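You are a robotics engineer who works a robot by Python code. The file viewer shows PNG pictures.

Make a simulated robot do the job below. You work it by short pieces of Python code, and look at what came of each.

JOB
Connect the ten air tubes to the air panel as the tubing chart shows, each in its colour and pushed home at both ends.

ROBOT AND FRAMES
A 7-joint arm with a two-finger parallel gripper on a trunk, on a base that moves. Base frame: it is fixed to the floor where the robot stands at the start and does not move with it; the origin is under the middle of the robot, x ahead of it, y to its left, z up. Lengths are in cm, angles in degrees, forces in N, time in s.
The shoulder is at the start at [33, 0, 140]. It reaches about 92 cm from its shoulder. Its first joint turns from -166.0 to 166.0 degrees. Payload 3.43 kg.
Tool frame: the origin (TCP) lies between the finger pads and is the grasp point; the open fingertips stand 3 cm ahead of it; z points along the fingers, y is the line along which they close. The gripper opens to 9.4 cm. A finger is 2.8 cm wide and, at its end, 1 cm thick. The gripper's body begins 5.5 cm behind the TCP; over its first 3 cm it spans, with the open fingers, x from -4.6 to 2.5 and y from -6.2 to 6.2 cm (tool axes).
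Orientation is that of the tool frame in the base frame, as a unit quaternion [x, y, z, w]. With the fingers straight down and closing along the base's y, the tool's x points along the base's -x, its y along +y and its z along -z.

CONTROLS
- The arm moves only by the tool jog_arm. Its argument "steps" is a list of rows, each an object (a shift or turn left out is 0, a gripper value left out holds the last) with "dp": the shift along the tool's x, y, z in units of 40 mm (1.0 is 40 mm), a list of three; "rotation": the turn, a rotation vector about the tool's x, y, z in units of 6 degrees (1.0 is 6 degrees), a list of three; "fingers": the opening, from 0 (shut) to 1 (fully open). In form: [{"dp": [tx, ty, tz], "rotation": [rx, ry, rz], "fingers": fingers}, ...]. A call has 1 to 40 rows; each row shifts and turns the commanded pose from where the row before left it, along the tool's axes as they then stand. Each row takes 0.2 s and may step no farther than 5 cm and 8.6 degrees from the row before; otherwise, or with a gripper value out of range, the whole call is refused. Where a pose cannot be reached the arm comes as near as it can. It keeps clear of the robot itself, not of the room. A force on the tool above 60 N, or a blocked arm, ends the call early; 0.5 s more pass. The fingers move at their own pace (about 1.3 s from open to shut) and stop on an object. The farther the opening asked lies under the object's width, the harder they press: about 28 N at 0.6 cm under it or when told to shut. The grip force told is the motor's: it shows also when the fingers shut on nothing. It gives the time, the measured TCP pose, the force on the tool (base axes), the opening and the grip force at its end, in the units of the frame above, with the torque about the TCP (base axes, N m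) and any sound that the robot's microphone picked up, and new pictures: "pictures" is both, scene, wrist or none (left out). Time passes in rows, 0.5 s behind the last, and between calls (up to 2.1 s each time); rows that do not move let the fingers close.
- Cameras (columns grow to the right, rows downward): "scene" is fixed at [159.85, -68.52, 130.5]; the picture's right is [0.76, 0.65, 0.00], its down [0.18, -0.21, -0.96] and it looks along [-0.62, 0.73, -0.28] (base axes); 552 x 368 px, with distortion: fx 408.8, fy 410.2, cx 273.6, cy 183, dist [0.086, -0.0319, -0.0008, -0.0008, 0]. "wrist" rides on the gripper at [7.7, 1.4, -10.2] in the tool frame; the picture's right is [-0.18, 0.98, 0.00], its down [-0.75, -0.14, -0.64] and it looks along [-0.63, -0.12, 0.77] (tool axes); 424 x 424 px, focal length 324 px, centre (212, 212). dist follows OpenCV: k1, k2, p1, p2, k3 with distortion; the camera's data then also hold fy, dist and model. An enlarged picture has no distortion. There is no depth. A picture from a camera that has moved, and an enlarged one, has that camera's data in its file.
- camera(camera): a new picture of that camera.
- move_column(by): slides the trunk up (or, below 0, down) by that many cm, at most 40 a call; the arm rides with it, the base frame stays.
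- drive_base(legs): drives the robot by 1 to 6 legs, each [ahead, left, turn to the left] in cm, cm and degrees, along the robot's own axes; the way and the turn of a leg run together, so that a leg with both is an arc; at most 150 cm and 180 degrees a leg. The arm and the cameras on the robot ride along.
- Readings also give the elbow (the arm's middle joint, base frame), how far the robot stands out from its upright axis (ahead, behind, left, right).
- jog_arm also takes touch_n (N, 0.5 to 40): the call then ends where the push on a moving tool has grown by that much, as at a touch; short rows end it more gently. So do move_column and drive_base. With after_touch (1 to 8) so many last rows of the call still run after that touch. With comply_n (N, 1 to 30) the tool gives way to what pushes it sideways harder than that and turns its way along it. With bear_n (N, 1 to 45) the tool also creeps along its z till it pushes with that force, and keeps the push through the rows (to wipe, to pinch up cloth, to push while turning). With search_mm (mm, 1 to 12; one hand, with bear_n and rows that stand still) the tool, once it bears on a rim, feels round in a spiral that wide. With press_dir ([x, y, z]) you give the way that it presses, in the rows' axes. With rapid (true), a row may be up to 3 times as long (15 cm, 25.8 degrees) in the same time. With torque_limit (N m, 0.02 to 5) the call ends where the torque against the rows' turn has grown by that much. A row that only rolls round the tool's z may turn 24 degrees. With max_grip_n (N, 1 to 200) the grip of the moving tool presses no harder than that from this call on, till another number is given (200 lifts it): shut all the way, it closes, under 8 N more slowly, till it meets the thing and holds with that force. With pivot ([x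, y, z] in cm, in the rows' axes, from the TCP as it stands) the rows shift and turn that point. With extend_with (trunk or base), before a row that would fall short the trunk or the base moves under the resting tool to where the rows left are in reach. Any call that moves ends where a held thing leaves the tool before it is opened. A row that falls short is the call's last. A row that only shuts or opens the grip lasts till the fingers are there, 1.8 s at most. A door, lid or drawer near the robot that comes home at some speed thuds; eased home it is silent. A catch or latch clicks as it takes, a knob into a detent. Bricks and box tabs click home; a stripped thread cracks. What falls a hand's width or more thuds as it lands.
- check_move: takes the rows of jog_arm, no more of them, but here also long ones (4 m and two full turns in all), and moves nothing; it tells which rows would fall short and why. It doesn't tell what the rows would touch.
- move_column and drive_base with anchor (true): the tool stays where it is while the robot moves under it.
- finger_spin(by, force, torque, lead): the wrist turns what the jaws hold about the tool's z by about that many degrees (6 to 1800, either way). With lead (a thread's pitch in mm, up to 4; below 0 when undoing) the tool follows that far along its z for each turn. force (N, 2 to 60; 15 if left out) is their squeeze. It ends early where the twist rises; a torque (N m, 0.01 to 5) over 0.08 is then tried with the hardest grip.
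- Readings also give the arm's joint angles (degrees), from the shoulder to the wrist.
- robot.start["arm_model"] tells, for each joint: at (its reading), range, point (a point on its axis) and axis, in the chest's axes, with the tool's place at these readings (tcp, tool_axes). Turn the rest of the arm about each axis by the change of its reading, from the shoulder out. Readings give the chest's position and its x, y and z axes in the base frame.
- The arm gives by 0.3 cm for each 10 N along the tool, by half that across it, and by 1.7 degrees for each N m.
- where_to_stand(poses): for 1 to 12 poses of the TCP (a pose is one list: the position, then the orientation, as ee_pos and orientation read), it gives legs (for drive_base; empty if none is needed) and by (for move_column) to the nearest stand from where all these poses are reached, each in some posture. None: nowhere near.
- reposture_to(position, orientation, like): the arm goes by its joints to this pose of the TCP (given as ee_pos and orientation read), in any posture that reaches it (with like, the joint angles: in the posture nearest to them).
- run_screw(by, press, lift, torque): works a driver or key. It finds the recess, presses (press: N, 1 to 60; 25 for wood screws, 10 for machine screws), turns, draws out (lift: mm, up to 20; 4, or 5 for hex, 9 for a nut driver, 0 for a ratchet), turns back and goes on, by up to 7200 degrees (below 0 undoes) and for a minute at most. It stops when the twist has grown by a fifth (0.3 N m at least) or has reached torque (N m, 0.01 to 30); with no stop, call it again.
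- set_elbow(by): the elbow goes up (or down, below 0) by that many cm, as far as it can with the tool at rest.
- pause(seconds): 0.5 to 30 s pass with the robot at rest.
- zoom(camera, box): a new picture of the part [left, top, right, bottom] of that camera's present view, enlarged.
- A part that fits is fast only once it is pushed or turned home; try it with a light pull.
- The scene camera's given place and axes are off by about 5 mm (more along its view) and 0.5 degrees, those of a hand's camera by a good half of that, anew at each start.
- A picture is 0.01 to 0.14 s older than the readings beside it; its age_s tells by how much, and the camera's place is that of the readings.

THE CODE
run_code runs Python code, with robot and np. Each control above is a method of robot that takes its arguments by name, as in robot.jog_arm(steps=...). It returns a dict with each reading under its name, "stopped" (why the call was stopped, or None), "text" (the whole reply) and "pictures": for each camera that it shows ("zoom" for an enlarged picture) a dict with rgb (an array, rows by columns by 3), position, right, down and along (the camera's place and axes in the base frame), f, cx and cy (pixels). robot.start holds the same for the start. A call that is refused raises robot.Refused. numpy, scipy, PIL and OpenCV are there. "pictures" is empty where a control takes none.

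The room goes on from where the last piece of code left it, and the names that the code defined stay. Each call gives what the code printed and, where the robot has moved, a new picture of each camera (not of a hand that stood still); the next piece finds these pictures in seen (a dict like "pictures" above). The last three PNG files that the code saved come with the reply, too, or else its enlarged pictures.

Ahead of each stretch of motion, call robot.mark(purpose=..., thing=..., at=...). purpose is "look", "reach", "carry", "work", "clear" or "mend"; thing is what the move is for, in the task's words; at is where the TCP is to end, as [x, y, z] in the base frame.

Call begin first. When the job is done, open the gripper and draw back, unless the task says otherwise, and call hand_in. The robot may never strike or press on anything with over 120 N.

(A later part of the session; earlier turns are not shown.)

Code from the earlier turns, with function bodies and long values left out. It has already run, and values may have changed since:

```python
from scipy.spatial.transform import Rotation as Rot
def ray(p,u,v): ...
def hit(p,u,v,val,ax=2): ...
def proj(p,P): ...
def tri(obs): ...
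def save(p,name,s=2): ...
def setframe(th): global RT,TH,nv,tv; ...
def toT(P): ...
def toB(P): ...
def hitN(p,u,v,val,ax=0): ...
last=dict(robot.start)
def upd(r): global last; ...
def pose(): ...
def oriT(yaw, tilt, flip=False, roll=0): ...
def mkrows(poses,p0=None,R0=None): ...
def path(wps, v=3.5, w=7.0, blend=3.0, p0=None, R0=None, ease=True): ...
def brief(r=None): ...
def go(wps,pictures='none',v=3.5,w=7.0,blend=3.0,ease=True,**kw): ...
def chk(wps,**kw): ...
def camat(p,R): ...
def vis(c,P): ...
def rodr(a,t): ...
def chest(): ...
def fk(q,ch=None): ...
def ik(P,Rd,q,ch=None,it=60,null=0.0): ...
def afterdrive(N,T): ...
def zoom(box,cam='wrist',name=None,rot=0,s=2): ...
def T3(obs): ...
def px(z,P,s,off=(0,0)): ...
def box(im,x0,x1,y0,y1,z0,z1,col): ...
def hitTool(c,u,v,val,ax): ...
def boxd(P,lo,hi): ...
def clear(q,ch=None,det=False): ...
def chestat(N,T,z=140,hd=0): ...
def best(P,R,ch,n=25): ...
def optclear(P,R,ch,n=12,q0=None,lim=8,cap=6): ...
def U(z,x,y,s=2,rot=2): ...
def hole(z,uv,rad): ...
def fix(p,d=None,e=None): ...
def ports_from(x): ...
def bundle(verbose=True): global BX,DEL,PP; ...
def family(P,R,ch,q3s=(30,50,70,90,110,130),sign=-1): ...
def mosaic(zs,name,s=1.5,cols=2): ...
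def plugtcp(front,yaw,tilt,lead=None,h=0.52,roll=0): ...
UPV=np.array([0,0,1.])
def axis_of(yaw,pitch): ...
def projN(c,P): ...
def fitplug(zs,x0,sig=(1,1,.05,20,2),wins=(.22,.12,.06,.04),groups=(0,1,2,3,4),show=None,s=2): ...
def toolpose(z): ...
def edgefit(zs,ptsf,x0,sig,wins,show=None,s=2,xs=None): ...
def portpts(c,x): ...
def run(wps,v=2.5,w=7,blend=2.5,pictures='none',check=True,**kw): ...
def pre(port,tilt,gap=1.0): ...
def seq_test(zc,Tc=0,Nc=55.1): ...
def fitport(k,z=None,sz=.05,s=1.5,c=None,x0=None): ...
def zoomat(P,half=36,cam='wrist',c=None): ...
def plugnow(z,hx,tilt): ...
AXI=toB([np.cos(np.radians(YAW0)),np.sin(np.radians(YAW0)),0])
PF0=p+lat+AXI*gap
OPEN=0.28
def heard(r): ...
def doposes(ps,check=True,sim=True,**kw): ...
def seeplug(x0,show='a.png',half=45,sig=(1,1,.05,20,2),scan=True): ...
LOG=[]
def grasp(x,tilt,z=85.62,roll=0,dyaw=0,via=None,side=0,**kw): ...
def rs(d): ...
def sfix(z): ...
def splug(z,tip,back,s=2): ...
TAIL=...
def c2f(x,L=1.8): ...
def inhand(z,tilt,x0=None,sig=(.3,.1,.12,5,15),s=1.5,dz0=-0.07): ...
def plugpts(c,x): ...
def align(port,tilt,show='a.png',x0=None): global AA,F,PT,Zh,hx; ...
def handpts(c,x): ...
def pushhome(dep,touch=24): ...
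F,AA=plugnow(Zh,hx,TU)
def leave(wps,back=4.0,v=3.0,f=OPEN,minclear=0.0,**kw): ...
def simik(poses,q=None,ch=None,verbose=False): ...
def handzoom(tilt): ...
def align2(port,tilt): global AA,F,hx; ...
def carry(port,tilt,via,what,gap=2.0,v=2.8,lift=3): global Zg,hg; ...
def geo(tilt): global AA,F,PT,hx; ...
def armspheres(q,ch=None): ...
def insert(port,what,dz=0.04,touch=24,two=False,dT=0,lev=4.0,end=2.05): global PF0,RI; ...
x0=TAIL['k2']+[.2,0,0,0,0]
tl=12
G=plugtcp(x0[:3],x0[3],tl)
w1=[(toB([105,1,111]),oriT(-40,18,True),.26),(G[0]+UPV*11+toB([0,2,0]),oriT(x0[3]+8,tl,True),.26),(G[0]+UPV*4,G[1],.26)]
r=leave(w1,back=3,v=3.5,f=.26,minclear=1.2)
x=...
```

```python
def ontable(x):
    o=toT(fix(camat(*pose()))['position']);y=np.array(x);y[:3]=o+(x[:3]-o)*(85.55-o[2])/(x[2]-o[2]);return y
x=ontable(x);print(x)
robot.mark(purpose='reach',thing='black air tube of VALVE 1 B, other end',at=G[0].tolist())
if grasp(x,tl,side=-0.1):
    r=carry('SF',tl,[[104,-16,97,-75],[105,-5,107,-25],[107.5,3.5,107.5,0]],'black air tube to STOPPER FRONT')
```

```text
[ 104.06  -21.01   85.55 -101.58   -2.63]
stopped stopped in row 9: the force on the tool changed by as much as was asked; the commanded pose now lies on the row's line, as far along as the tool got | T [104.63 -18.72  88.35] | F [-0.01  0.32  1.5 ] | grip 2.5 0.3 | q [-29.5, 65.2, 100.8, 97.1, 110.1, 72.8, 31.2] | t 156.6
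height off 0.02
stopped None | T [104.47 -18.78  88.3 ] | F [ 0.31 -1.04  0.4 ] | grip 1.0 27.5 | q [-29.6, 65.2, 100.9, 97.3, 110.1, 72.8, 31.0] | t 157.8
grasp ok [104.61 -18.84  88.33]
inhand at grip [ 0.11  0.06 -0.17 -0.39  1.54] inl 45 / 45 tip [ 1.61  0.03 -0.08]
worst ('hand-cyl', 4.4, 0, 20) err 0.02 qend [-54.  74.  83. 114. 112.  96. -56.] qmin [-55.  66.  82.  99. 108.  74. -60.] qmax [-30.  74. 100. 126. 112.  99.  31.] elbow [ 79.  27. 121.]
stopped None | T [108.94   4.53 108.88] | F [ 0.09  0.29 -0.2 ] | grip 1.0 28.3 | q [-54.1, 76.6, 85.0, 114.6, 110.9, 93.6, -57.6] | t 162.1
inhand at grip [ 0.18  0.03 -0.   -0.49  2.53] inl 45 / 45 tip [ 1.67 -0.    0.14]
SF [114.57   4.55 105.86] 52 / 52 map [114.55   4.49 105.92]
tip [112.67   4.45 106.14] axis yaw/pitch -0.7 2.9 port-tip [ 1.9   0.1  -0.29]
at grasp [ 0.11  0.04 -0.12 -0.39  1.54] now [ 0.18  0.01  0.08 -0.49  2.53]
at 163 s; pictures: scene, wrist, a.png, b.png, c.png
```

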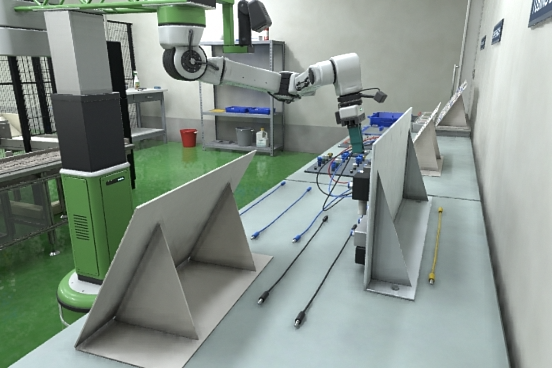

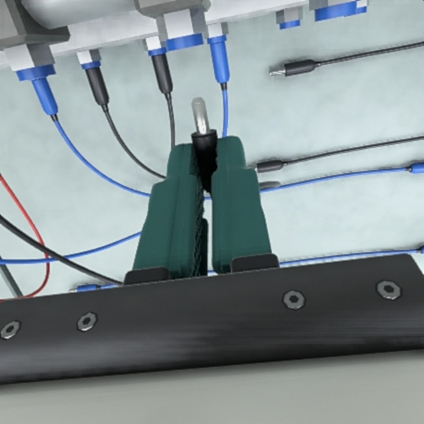

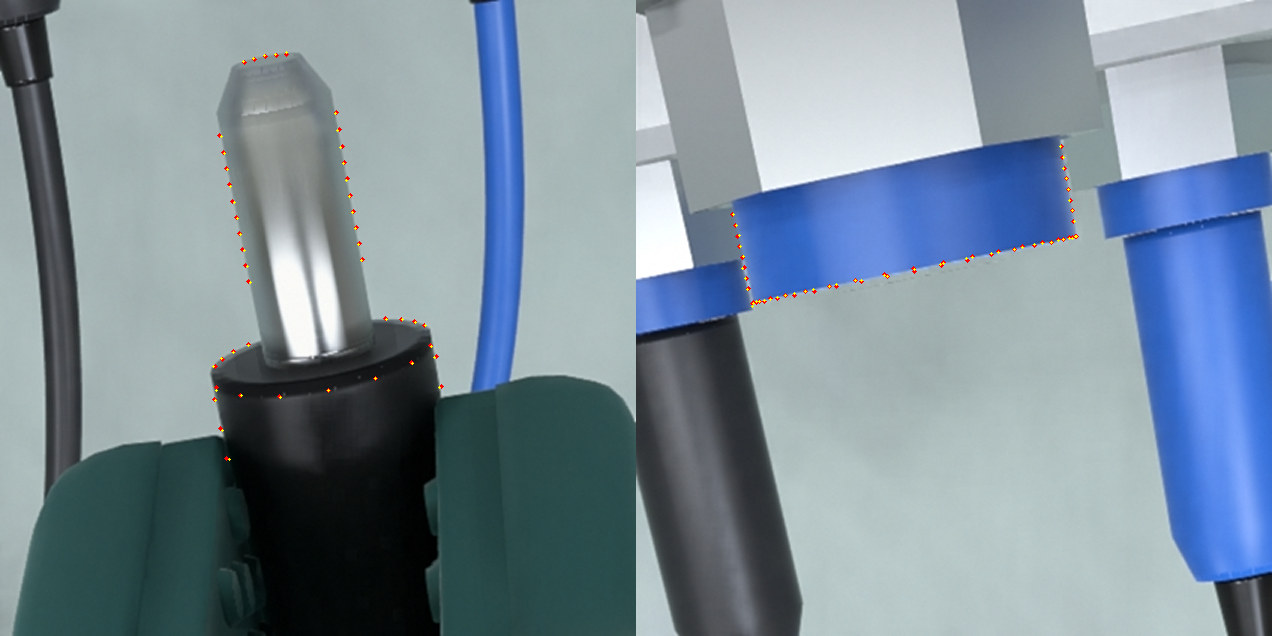

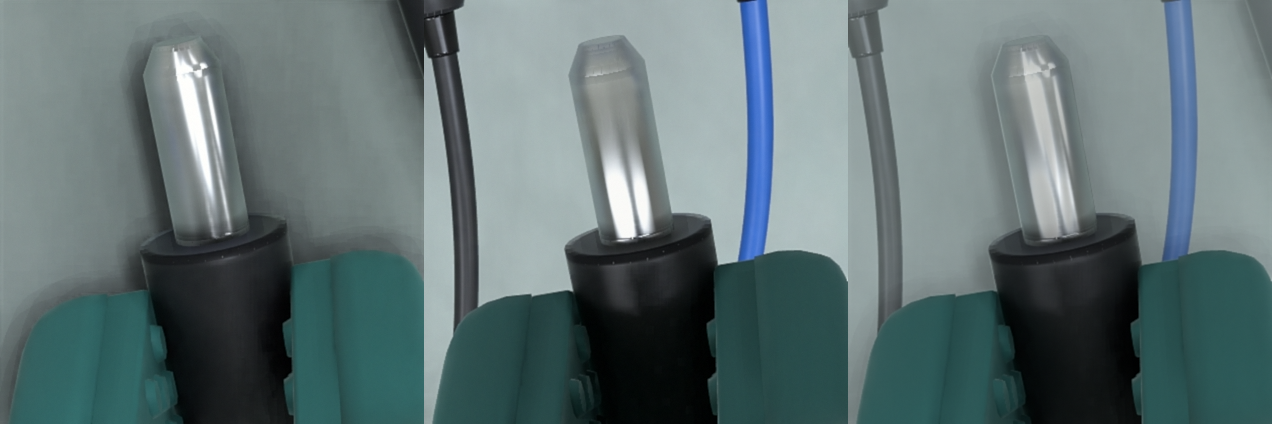

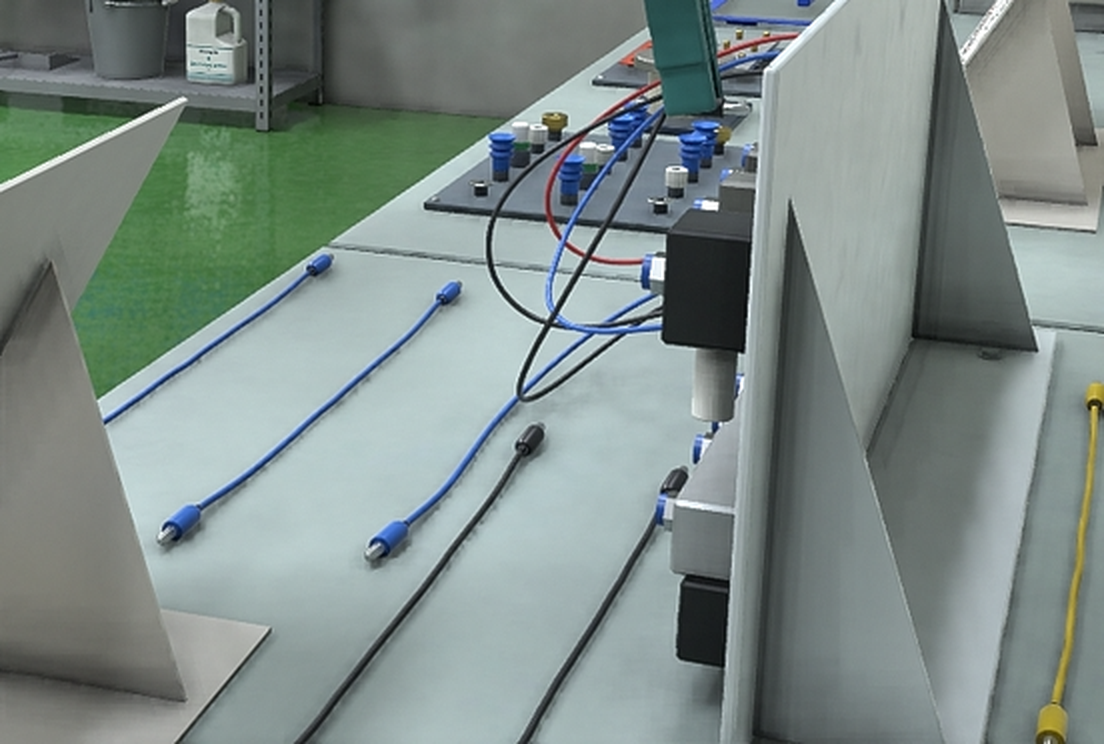

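```python
geo(tl)
ok=insert('SF','black air tube into STOPPER FRONT',dz=-0.03)
zoom([150,70,270,190],name='a.png')
ZS=zoom([265,205,345,285],'scene','c.png')
```

```text
port-tip [1.9  0.1  0.01]
stopped None | T [112.4    4.4  108.74] | F [-14.61   3.19   1.3 ] | grip 1.0 28.0 | q [-49.7, 77.9, 84.3, 105.8, 109.7, 92.3, -53.8] | t 165.5
SF ['heard: snap'] depth 1.57 [ 1.57 -0.23 -0.12] M [-0.05, 0.3, 0.04]
at 166 s; pictures: scene, wrist, a.png, c.png
```

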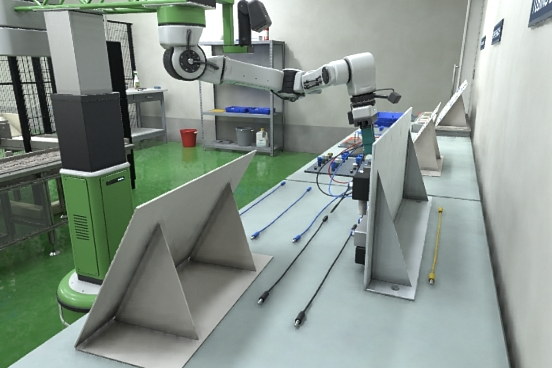

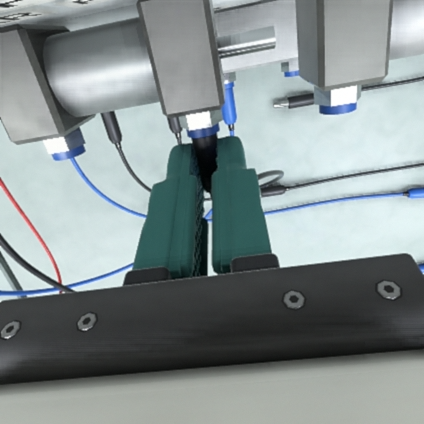

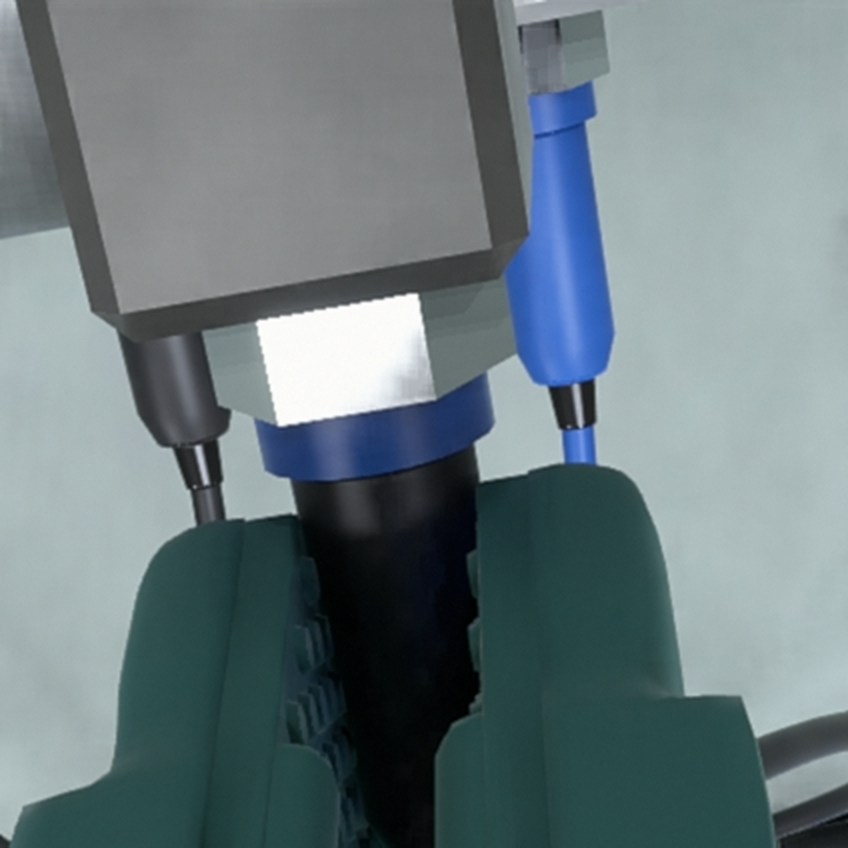

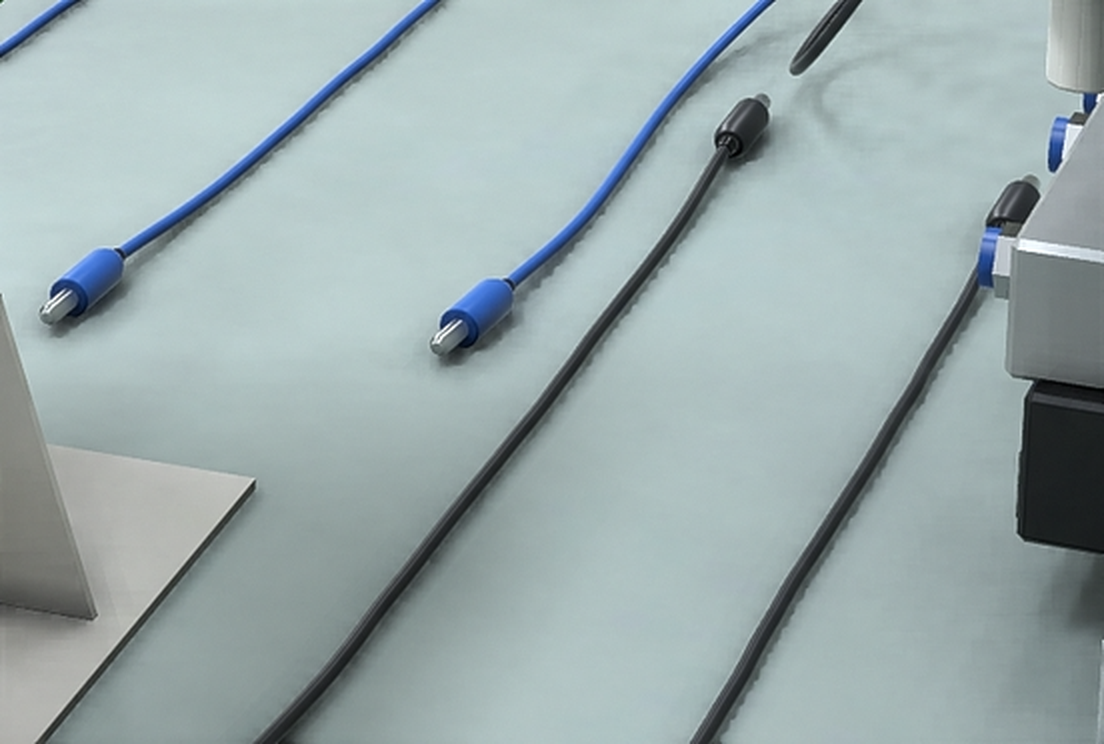

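```python
x0=splug(ZS,(437,348),(506,287))+[.1,0,0,0,0];tl=12;G=plugtcp(x0[:3],x0[3],tl)
w1=[(toB([103,-6,108]),oriT(-50,tl,True),OPEN),(G[0]+UPV*9+toB([0,0,0]),oriT(x0[3]+5,tl,True),OPEN),(G[0]+UPV*4,G[1],OPEN)]
simik(path(w1+[(G[0],G[1],0)]))
robot.mark(purpose='reach',thing='blue air tube of VALVE 1 A, other end',at=G[0].tolist())
r=leave(w1,back=3,v=3.2,minclear=1.2)
if r: x=ontable(seeplug(x0,sig=(1,1,.3,20,4),half=50));print(x)
```

```text
worst ('hand-panel', 3.2, 0, 18) err 0.01 qend [-40.  65. 108. 112. 117.  73.  18.] qmin [-51.  65.  84. 107. 104.  73. -52.] qmax [-40.  78. 108. 124. 117.  92.  18.] elbow [ 83.  18. 114.]
worst ('hand-chart8', 4.8, 11, 14) err 0.01 qend [-40.  68. 105. 116. 113.  76.  16.] qmin [-51.  68.  83. 116. 104.  76. -42.] qmax [-40.  79. 105. 124. 113.  92.  16.] elbow [ 83.  19. 116.]
stopped None | T [ 98.32 -15.47  92.4 ] | F [ 0.36 -0.85 -0.4 ] | grip 2.61 0.1 | q [-40.5, 67.7, 104.3, 116.6, 112.7, 76.7, 15.7] | t 170.3
plug [ 98.35 -17.86  85.29 -94.97  -1.9 ] 72 / 75
[ 98.32 -17.91  85.55 -94.97  -1.9 ]
at 170 s; pictures: scene, wrist, a.png
```

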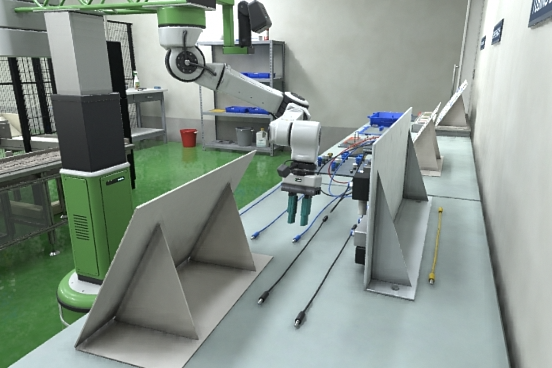

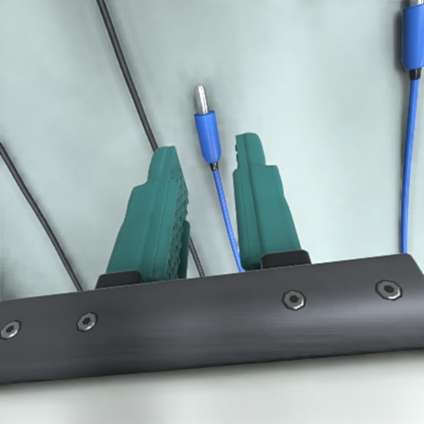

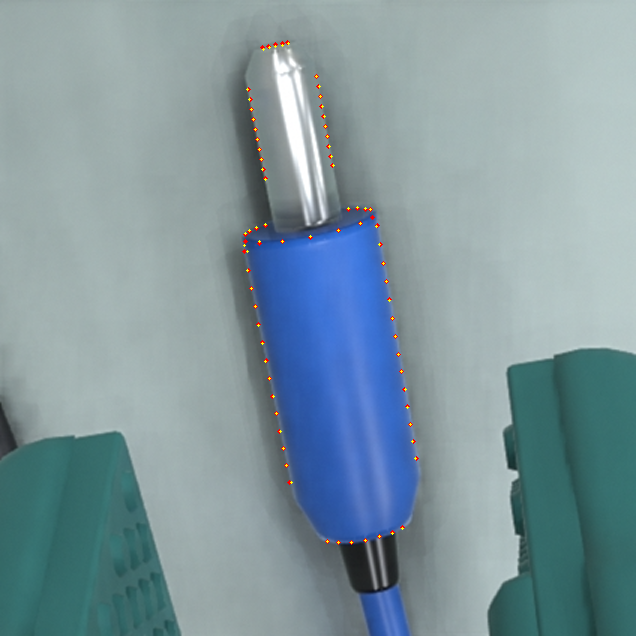

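```python
robot.mark(purpose='reach',thing='blue air tube of VALVE 1 A, other end',at=G[0].tolist())
if grasp(x,tl,side=0.0):
    r=carry('SR',tl,[[95.5,-11,95,-75],[95,2,105,-35],[103,10.9,108.3,0]],'blue air tube to STOPPER REAR')
```

```text
stopped None | T [ 98.57 -15.76  88.12] | F [0.13 0.07 2.  ] | grip 2.61 0.2 | q [-40.1, 64.6, 108.0, 112.5, 117.0, 72.9, 17.3] | t 172.9
height off -0.21
stopped None | T [ 98.6  -15.8   88.12] | F [-0.94  1.03  2.8 ] | grip 1.01 27.8 | q [-39.9, 64.7, 108.0, 112.4, 116.9, 72.9, 17.3] | t 173.9
grasp ok [ 98.51 -15.68  88.33]
inhand at grip [ 0.06  0.07 -0.03 -0.45 -2.72] inl 44 / 45 tip [ 1.55  0.04 -0.18]
worst ('hand-panel', 5.1, 20, 21) err 0.03 qend [-60.  77.  84. 112. 109.  92. -49.] qmin [-72.  65.  84. 112. 106.  74. -55.] qmax [-40.  77. 107. 143. 116.  96.  17.] elbow [ 76.  29. 123.]
stopped None | T [109.1   10.93 108.76] | F [ 0.17 -0.47 -0.3 ] | grip 1.01 28.2 | q [-60.2, 77.5, 84.6, 111.9, 108.8, 91.6, -49.0] | t 178.6
inhand at grip [ 0.06  0.05 -0.08 -0.26 -1.9 ] inl 43 / 45 tip [ 1.56  0.03 -0.19]
SR [114.51  10.97 105.76] 52 / 52 map [114.59  10.88 105.92]
tip [112.59  10.93 105.84] axis yaw/pitch -0.8 -2.0 port-tip [ 1.92  0.04 -0.08]
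at grasp [ 0.05  0.06 -0.11 -0.45 -2.72] now [ 0.06  0.04 -0.14 -0.26 -1.9 ]
at 179 s; pictures: scene, wrist, a.png, b.png, c.png
```

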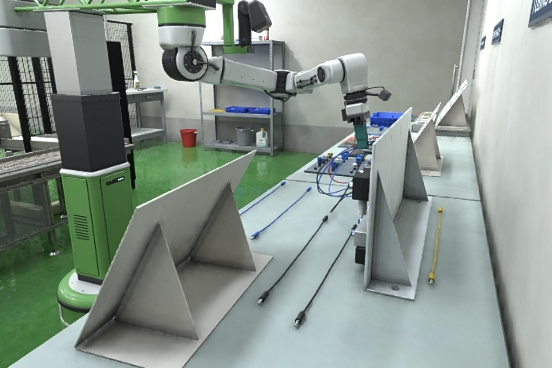

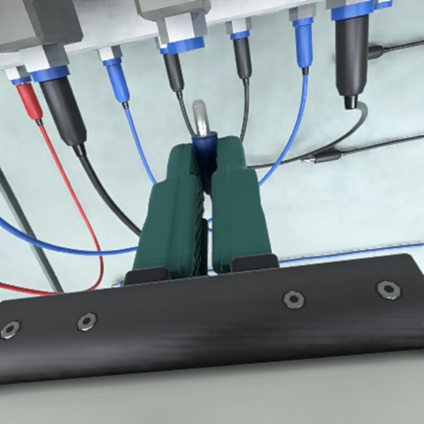

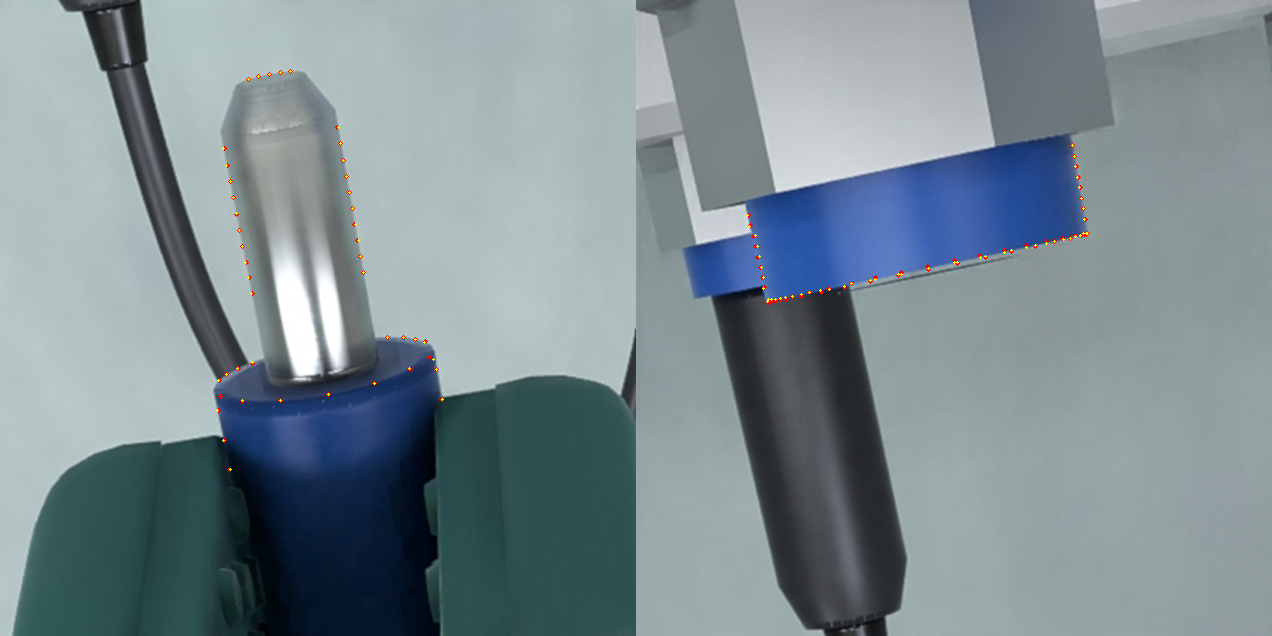

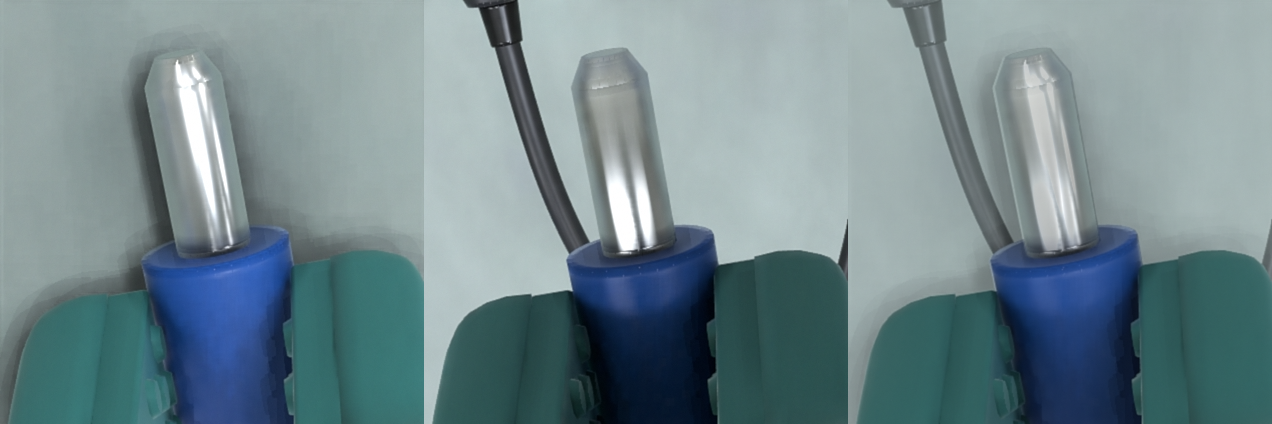

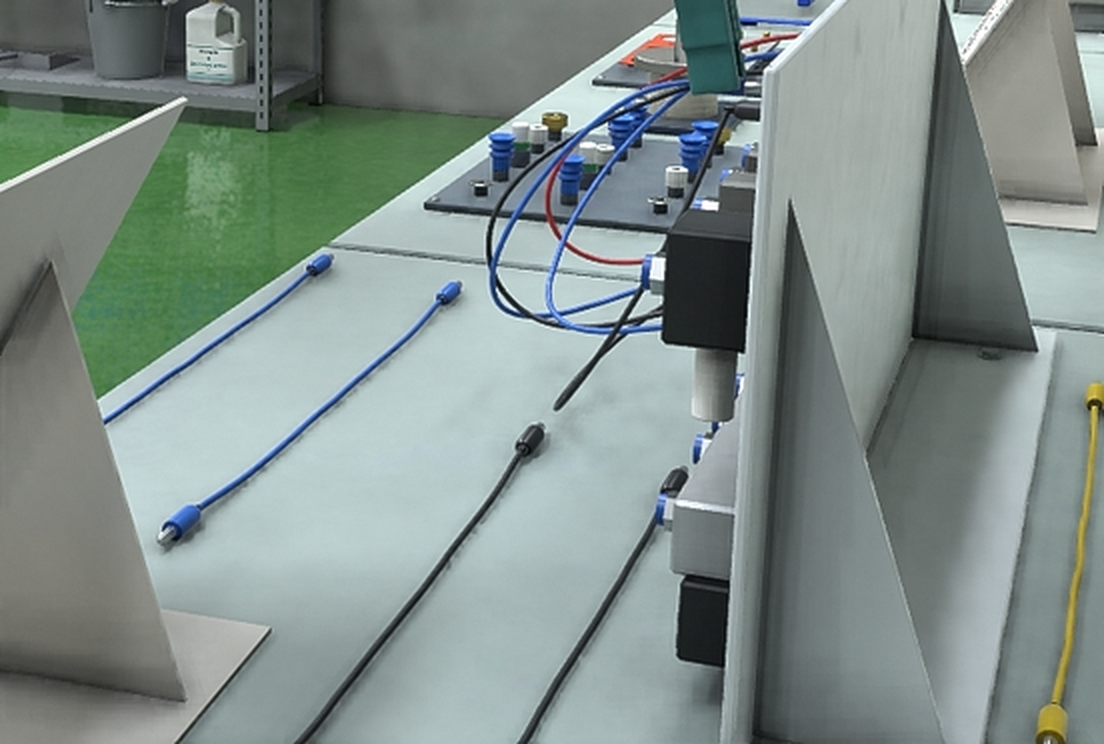

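```python
Zk1=zoomat(toB([101.5,0,85.6]),40);Zk4=zoomat(toB([111,-3,85.6]),40);ZSF=zoomat(toB(PP['SF']),30);ZLF=zoomat(toB(PP['LF']),30)
mosaic([Zk1,Zk4,ZSF,ZLF],'b.png',1.2)
geo(tl)
ok=insert('SR','blue air tube into STOPPER REAR',dz=-0.03)
zoom([150,70,270,190],name='a.png')
ZS=zoom([300,190,370,250],'scene','c.png')
```

```text
port-tip [ 1.92  0.04 -0.07]
stopped None | T [112.47  10.94 108.67] | F [-17.39   2.69   3.3 ] | grip 1.01 28.0 | q [-55.2, 78.7, 84.1, 103.1, 107.8, 90.4, -45.7] | t 181.5
SR ['heard: snap'] depth 1.46 [ 1.46 -0.03  0.01] M [0.0, 0.3, 0.09]
at 182 s; pictures: scene, wrist, b.png, a.png, c.png
```

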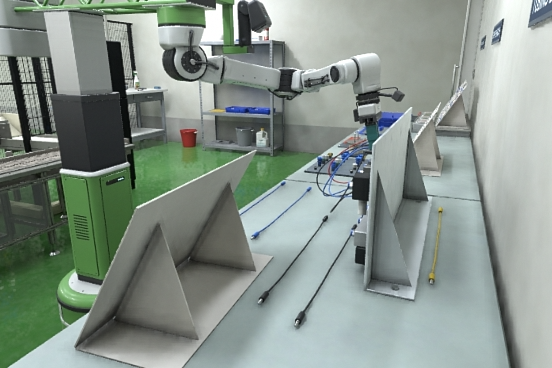

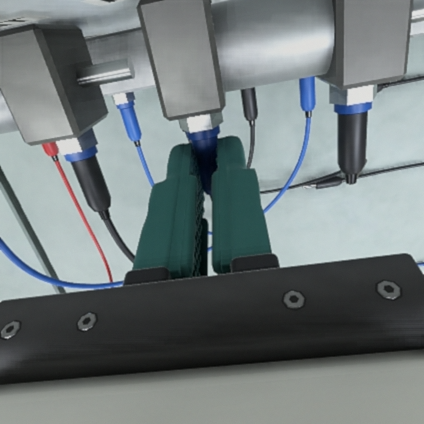

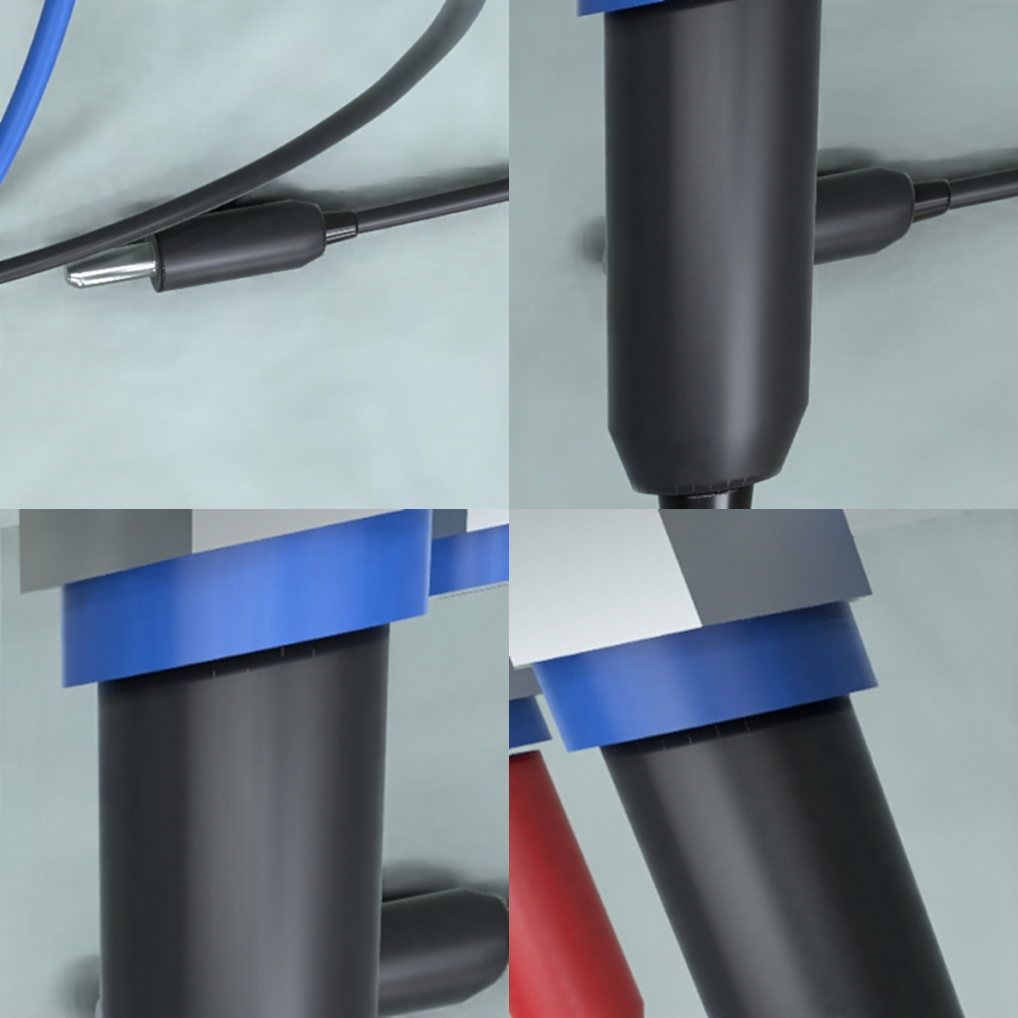

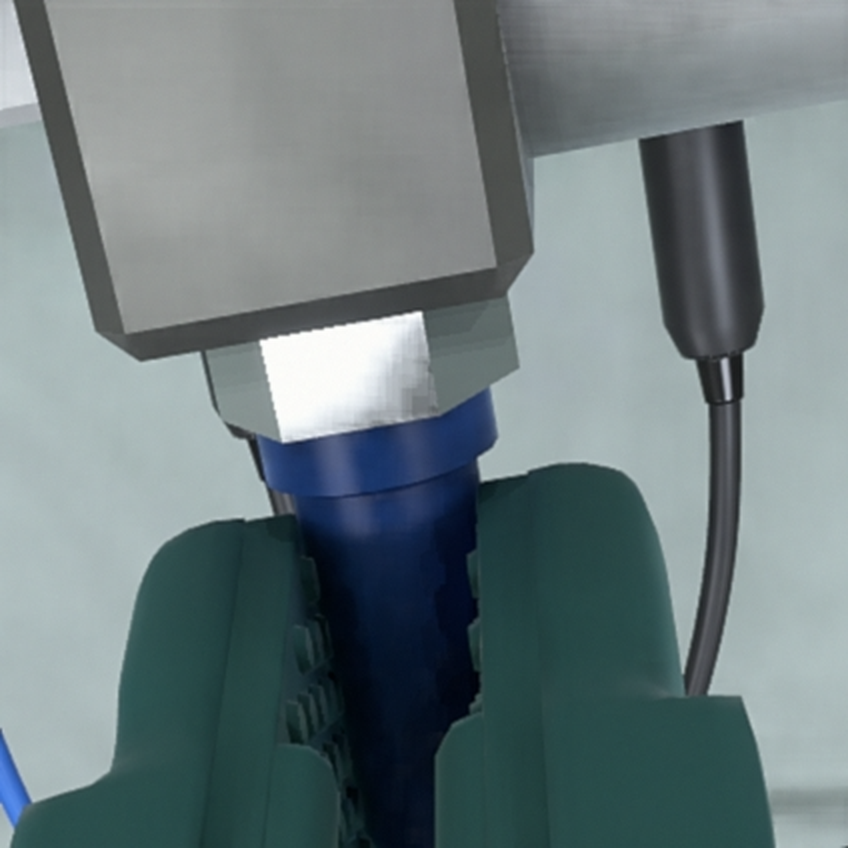

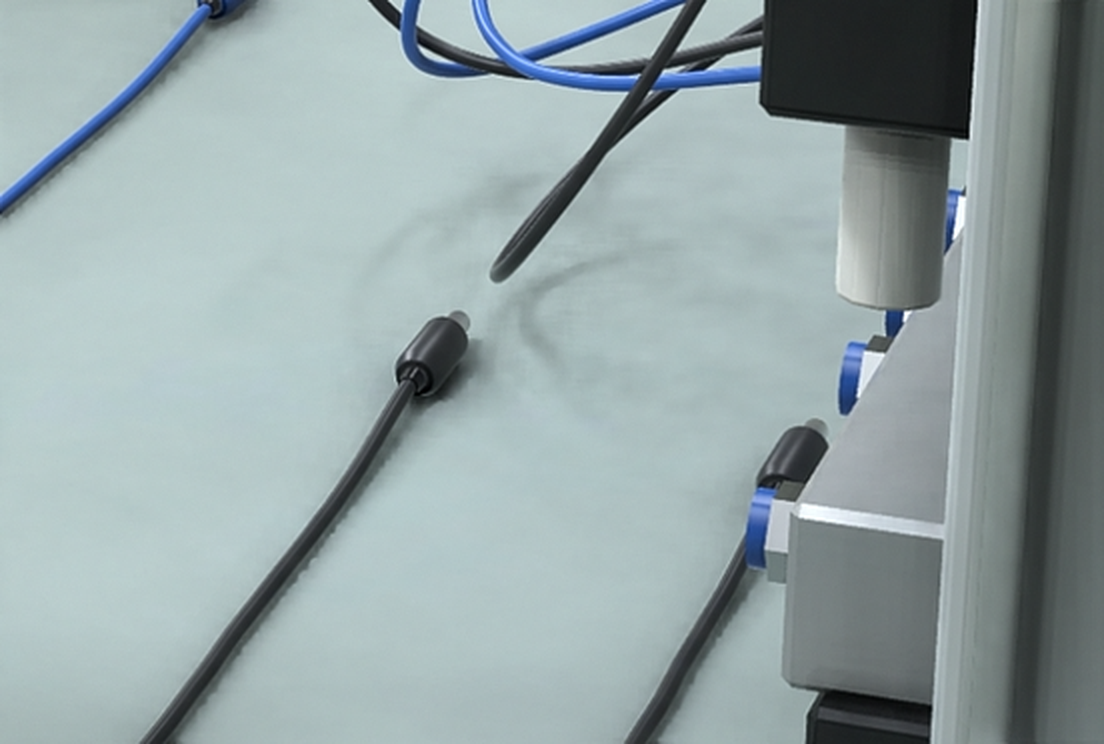

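```python
def curve3(za,A,zb,B):
    B=np.array(B,float);t=np.linspace(0,len(B)-1,200);Bd=np.stack([np.interp(t,range(len(B)),B[:,k]) for k in(0,1)],1)
    for a in A:
        r=[tri([(za,*a),(zb,*b)]) for b in Bd];i=int(np.argmin([e[1][0] for e in r]));print(toT(r[i][0]),r[i][1][0])
curve3(fix(Zk1),np.array([(0,268),(150,222),(300,148),(400,85),(470,5)])/1.2,sfix(ZS),np.array([(690,5),(600,150),(520,262),(497,278),(495,268),(540,215),(620,130),(680,85)])/2)
k4=splug(ZS,(818,427),(776,480));k1=splug(ZS,(460,319),(409,380));print(k4,k1)
plugpts.ahead=True
def pf(c,x):
    A,B,g=plugpts(c,x);return A,B,np.ones(len(A),bool)
print([toT(hit(*U(fix(Zk1),x_,y_,1.2,0),85.62)) for x_,y_ in[(66,278),(160,264),(326,230)]],[toT(hit(*U(fix(Zk4),x_,y_,1.2,0),85.62)) for x_,y_ in[(912-509,202),(950-509,194)]])
```

```text
[101.97   4.43  86.46] 0.0
[102.7    2.13  87.45] 0.0
[104.31   0.44  89.84] 0.0
[105.89  -0.05  92.6 ] 0.0
[106.97  -0.67  93.28] 0.01
[110.96  -1.87  85.62  86.51   0.  ] [101.28   1.46  85.62  89.74   0.  ]
[array([101.26,   3.19,  85.62]), array([101.23,   1.58,  85.62]), array([101.36,  -1.22,  85.62])] [array([110.95,  -5.12,  85.62]), array([110.95,  -5.66,  85.62])]
at 182 s; pictures: none, as the robot has not moved
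```

```python
x0=np.array([110.95,-2.3,85.62,90,0]);tl=36;WIDE=6.4/9.4;SIDE=-2.2
G=plugtcp(x0[:3],x0[3],tl);G=(G[0]+G[1].apply([0,SIDE,0]),G[1]);print(toT(G[0]))
w1=[(toB([104.5,-2,111]),oriT(35,24,True),.4),(G[0]+UPV*12+toB([-2,-2,0]),oriT(85,36,True),WIDE),(G[0]+UPV*4,G[1],WIDE)]
simik(path(w1+[(G[0],G[1],0)]))
robot.mark(purpose='reach',thing='black air tube',at=G[0].tolist())
r=leave(w1,back=3,v=3.0,minclear=.8)
plugpts.ahead=False
if r: x=ontable(seeplug(x0,sig=(1,1,.3,20,4),half=50));print(x);zoom([290,130,400,280],'scene','c.png')
```

```text
[108.75  -5.    88.35]
worst ('hand-cyl', 1.0, 16, 19) err 0.05 qend [ -20.   68.  108.   81.  123.  104. -159.] qmin [ -55.   68.   85.   81.  109.   91. -161.] qmax [-20.  78. 108. 126. 126. 115. -50.] elbow [ 88.   8. 116.]
worst ('hand-manif', 1.0, 14, 15) err 0.05 qend [ -22.   71.  106.   86.  120.  108. -160.] qmin [ -54.   71.   85.   86.  116.   98. -161.] qmax [-22.  79. 106. 126. 126. 115. -81.] elbow [ 89.   9. 118.]
stopped None | T [108.79  -5.08  92.62] | F [ 0.05 -0.85 -0.3 ] | grip 6.4 0.1 | q [-18.3, 82.3, 117.8, 88.1, 107.3, 97.2, -165.5] | t 187.1
plug [111.09  -2.16  85.27  89.66   1.27] 60 / 75
[111.08  -2.19  85.55  89.66   1.27]
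at 187 s; pictures: scene, wrist, a.png, c.png
```

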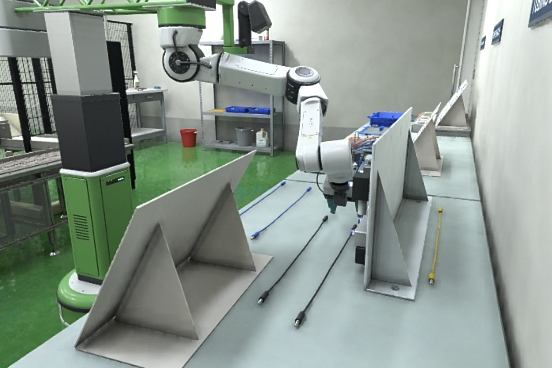

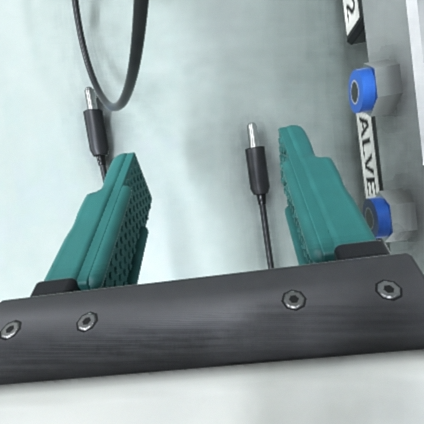

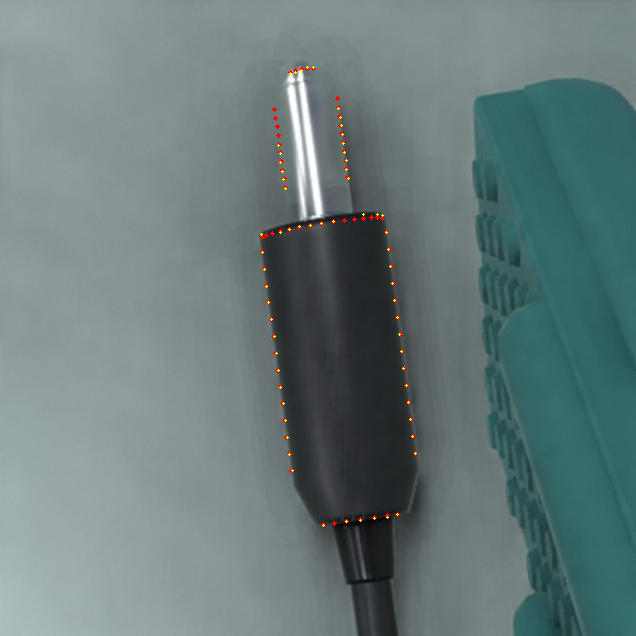

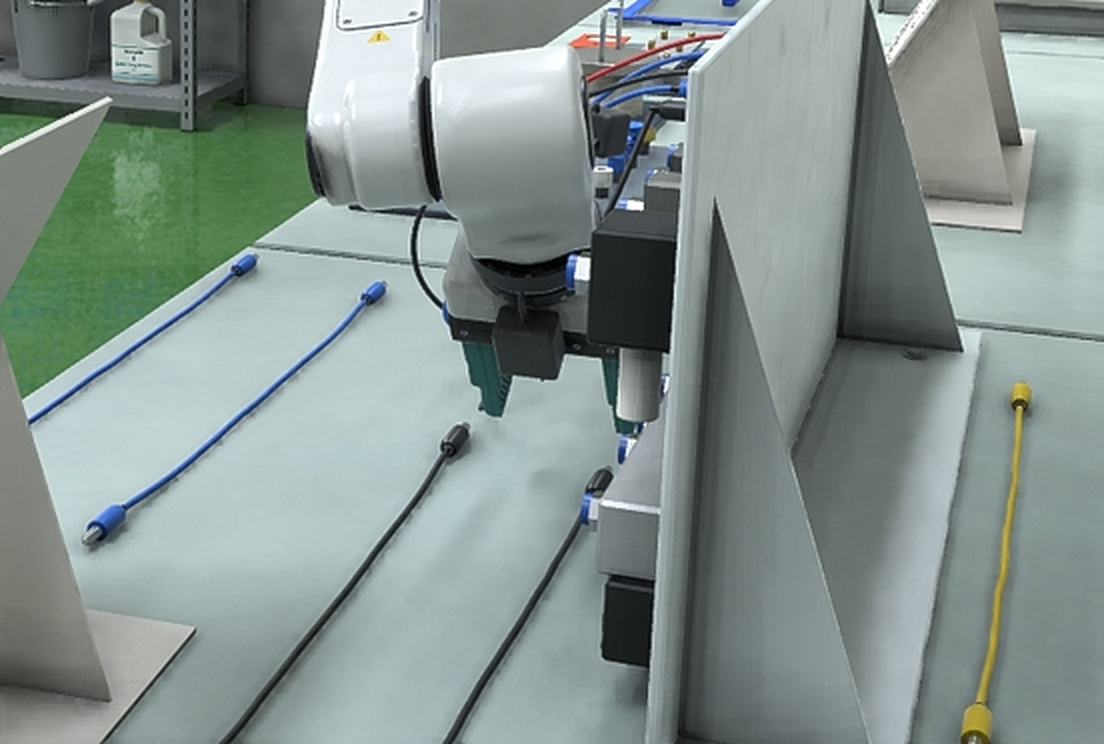

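```python
robot.mark(purpose='reach',thing='black air tube',at=G[0].tolist())
ok=grasp(x,tl,side=-2.2,lead=-0.1)
Zg=handzoom(tl);hg,im=inhand(Zg,tl);save(im,'a.png',1);zoom([150,100,290,240],name='b.png')
```

```text
stopped stopped in row 8: the force on the tool changed by as much as was asked; the commanded pose now lies on the row's line, as far along as the tool got | T [108.58  -4.99  88.26] | F [-0.84  1.    1.5 ] | grip 6.4 0.4 | q [-16.8, 78.5, 120.3, 83.4, 110.0, 93.6, -164.6] | t 189.9
height off -0.09
stopped None | T [108.61  -5.02  88.27] | F [0.09 0.29 0.8 ] | grip 1.02 27.9 | q [-16.8, 78.5, 120.2, 83.3, 109.9, 93.6, -164.5] | t 191.3
grasp ok [108.87  -4.97  88.35]
inhand at grip [ 0.06  0.02 -0.09 -0.02  1.24] inl 43 / 44 tip [ 1.56  0.02 -0.01]
at 191 s; pictures: scene, wrist, a.png, b.png
```

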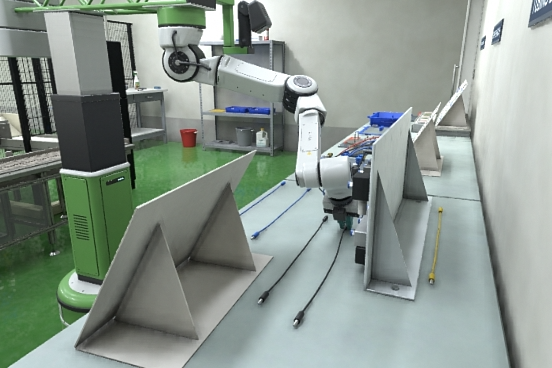

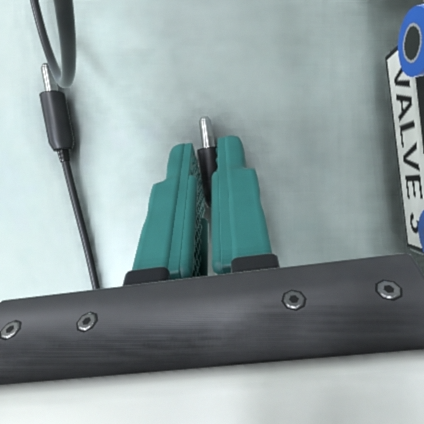

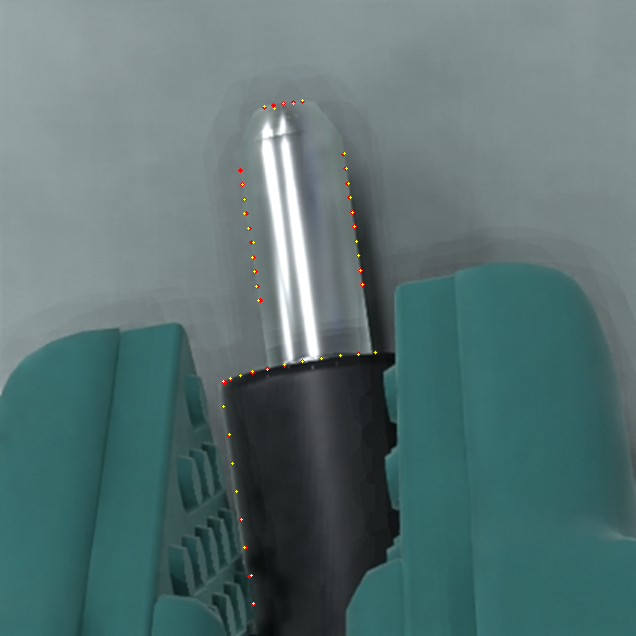

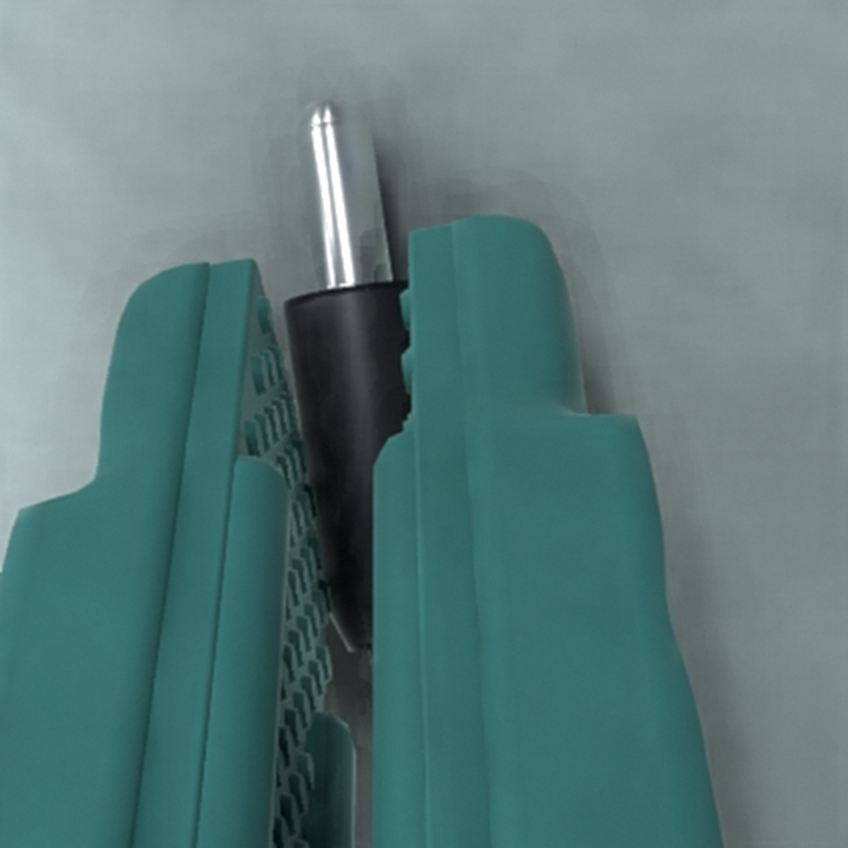

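```python
r=carry('4A',tl,[[104,-3.5,92,82],[99,-2.5,101,60,33],[96.5,-2,107,35,33],[104,-10.5,98,3]],'black air tube to VALVE 4 A',gap=1.0,lift=1.5,v=2.5)
```

```text
inhand at grip [-0.03  0.03 -0.06  0.3  -5.54] inl 42 / 44 tip [ 1.45  0.05 -0.38]
worst ('hand-manif', 1.2, 0, 23) err 0.51 qend [ -31.   92.  130.  115.  150.   61. -113.] qmin [ -42.   79.  113.   85.  109.   61. -169.] qmax [ -17.  104.  130.  147.  150.  100. -113.] elbow [ 88.  17. 129.]
stopped None | T [109.43 -11.7   95.74] | F [0.94 0.33 0.7 ] | grip 1.02 27.8 | q [-36.2, 81.7, 120.9, 114.3, 150.9, 67.8, -101.0] | t 196.8
inhand at grip [ 0.06  0.03 -0.13  0.25  1.94] inl 43 / 44 tip [ 1.56  0.05 -0.02]
4A [114.62 -11.86  92.88] 50 / 52 map [114.48 -11.8   92.9 ]
tip [113.64 -11.78  92.89] axis yaw/pitch 0.2 1.8 port-tip [ 0.98 -0.08 -0.  ]
at grasp [-0.04  0.04 -0.24  0.3  -5.54] now [ 0.06  0.04 -0.07  0.25  1.94]
at 198 s; pictures: scene, wrist, a.png, b.png, c.png
```

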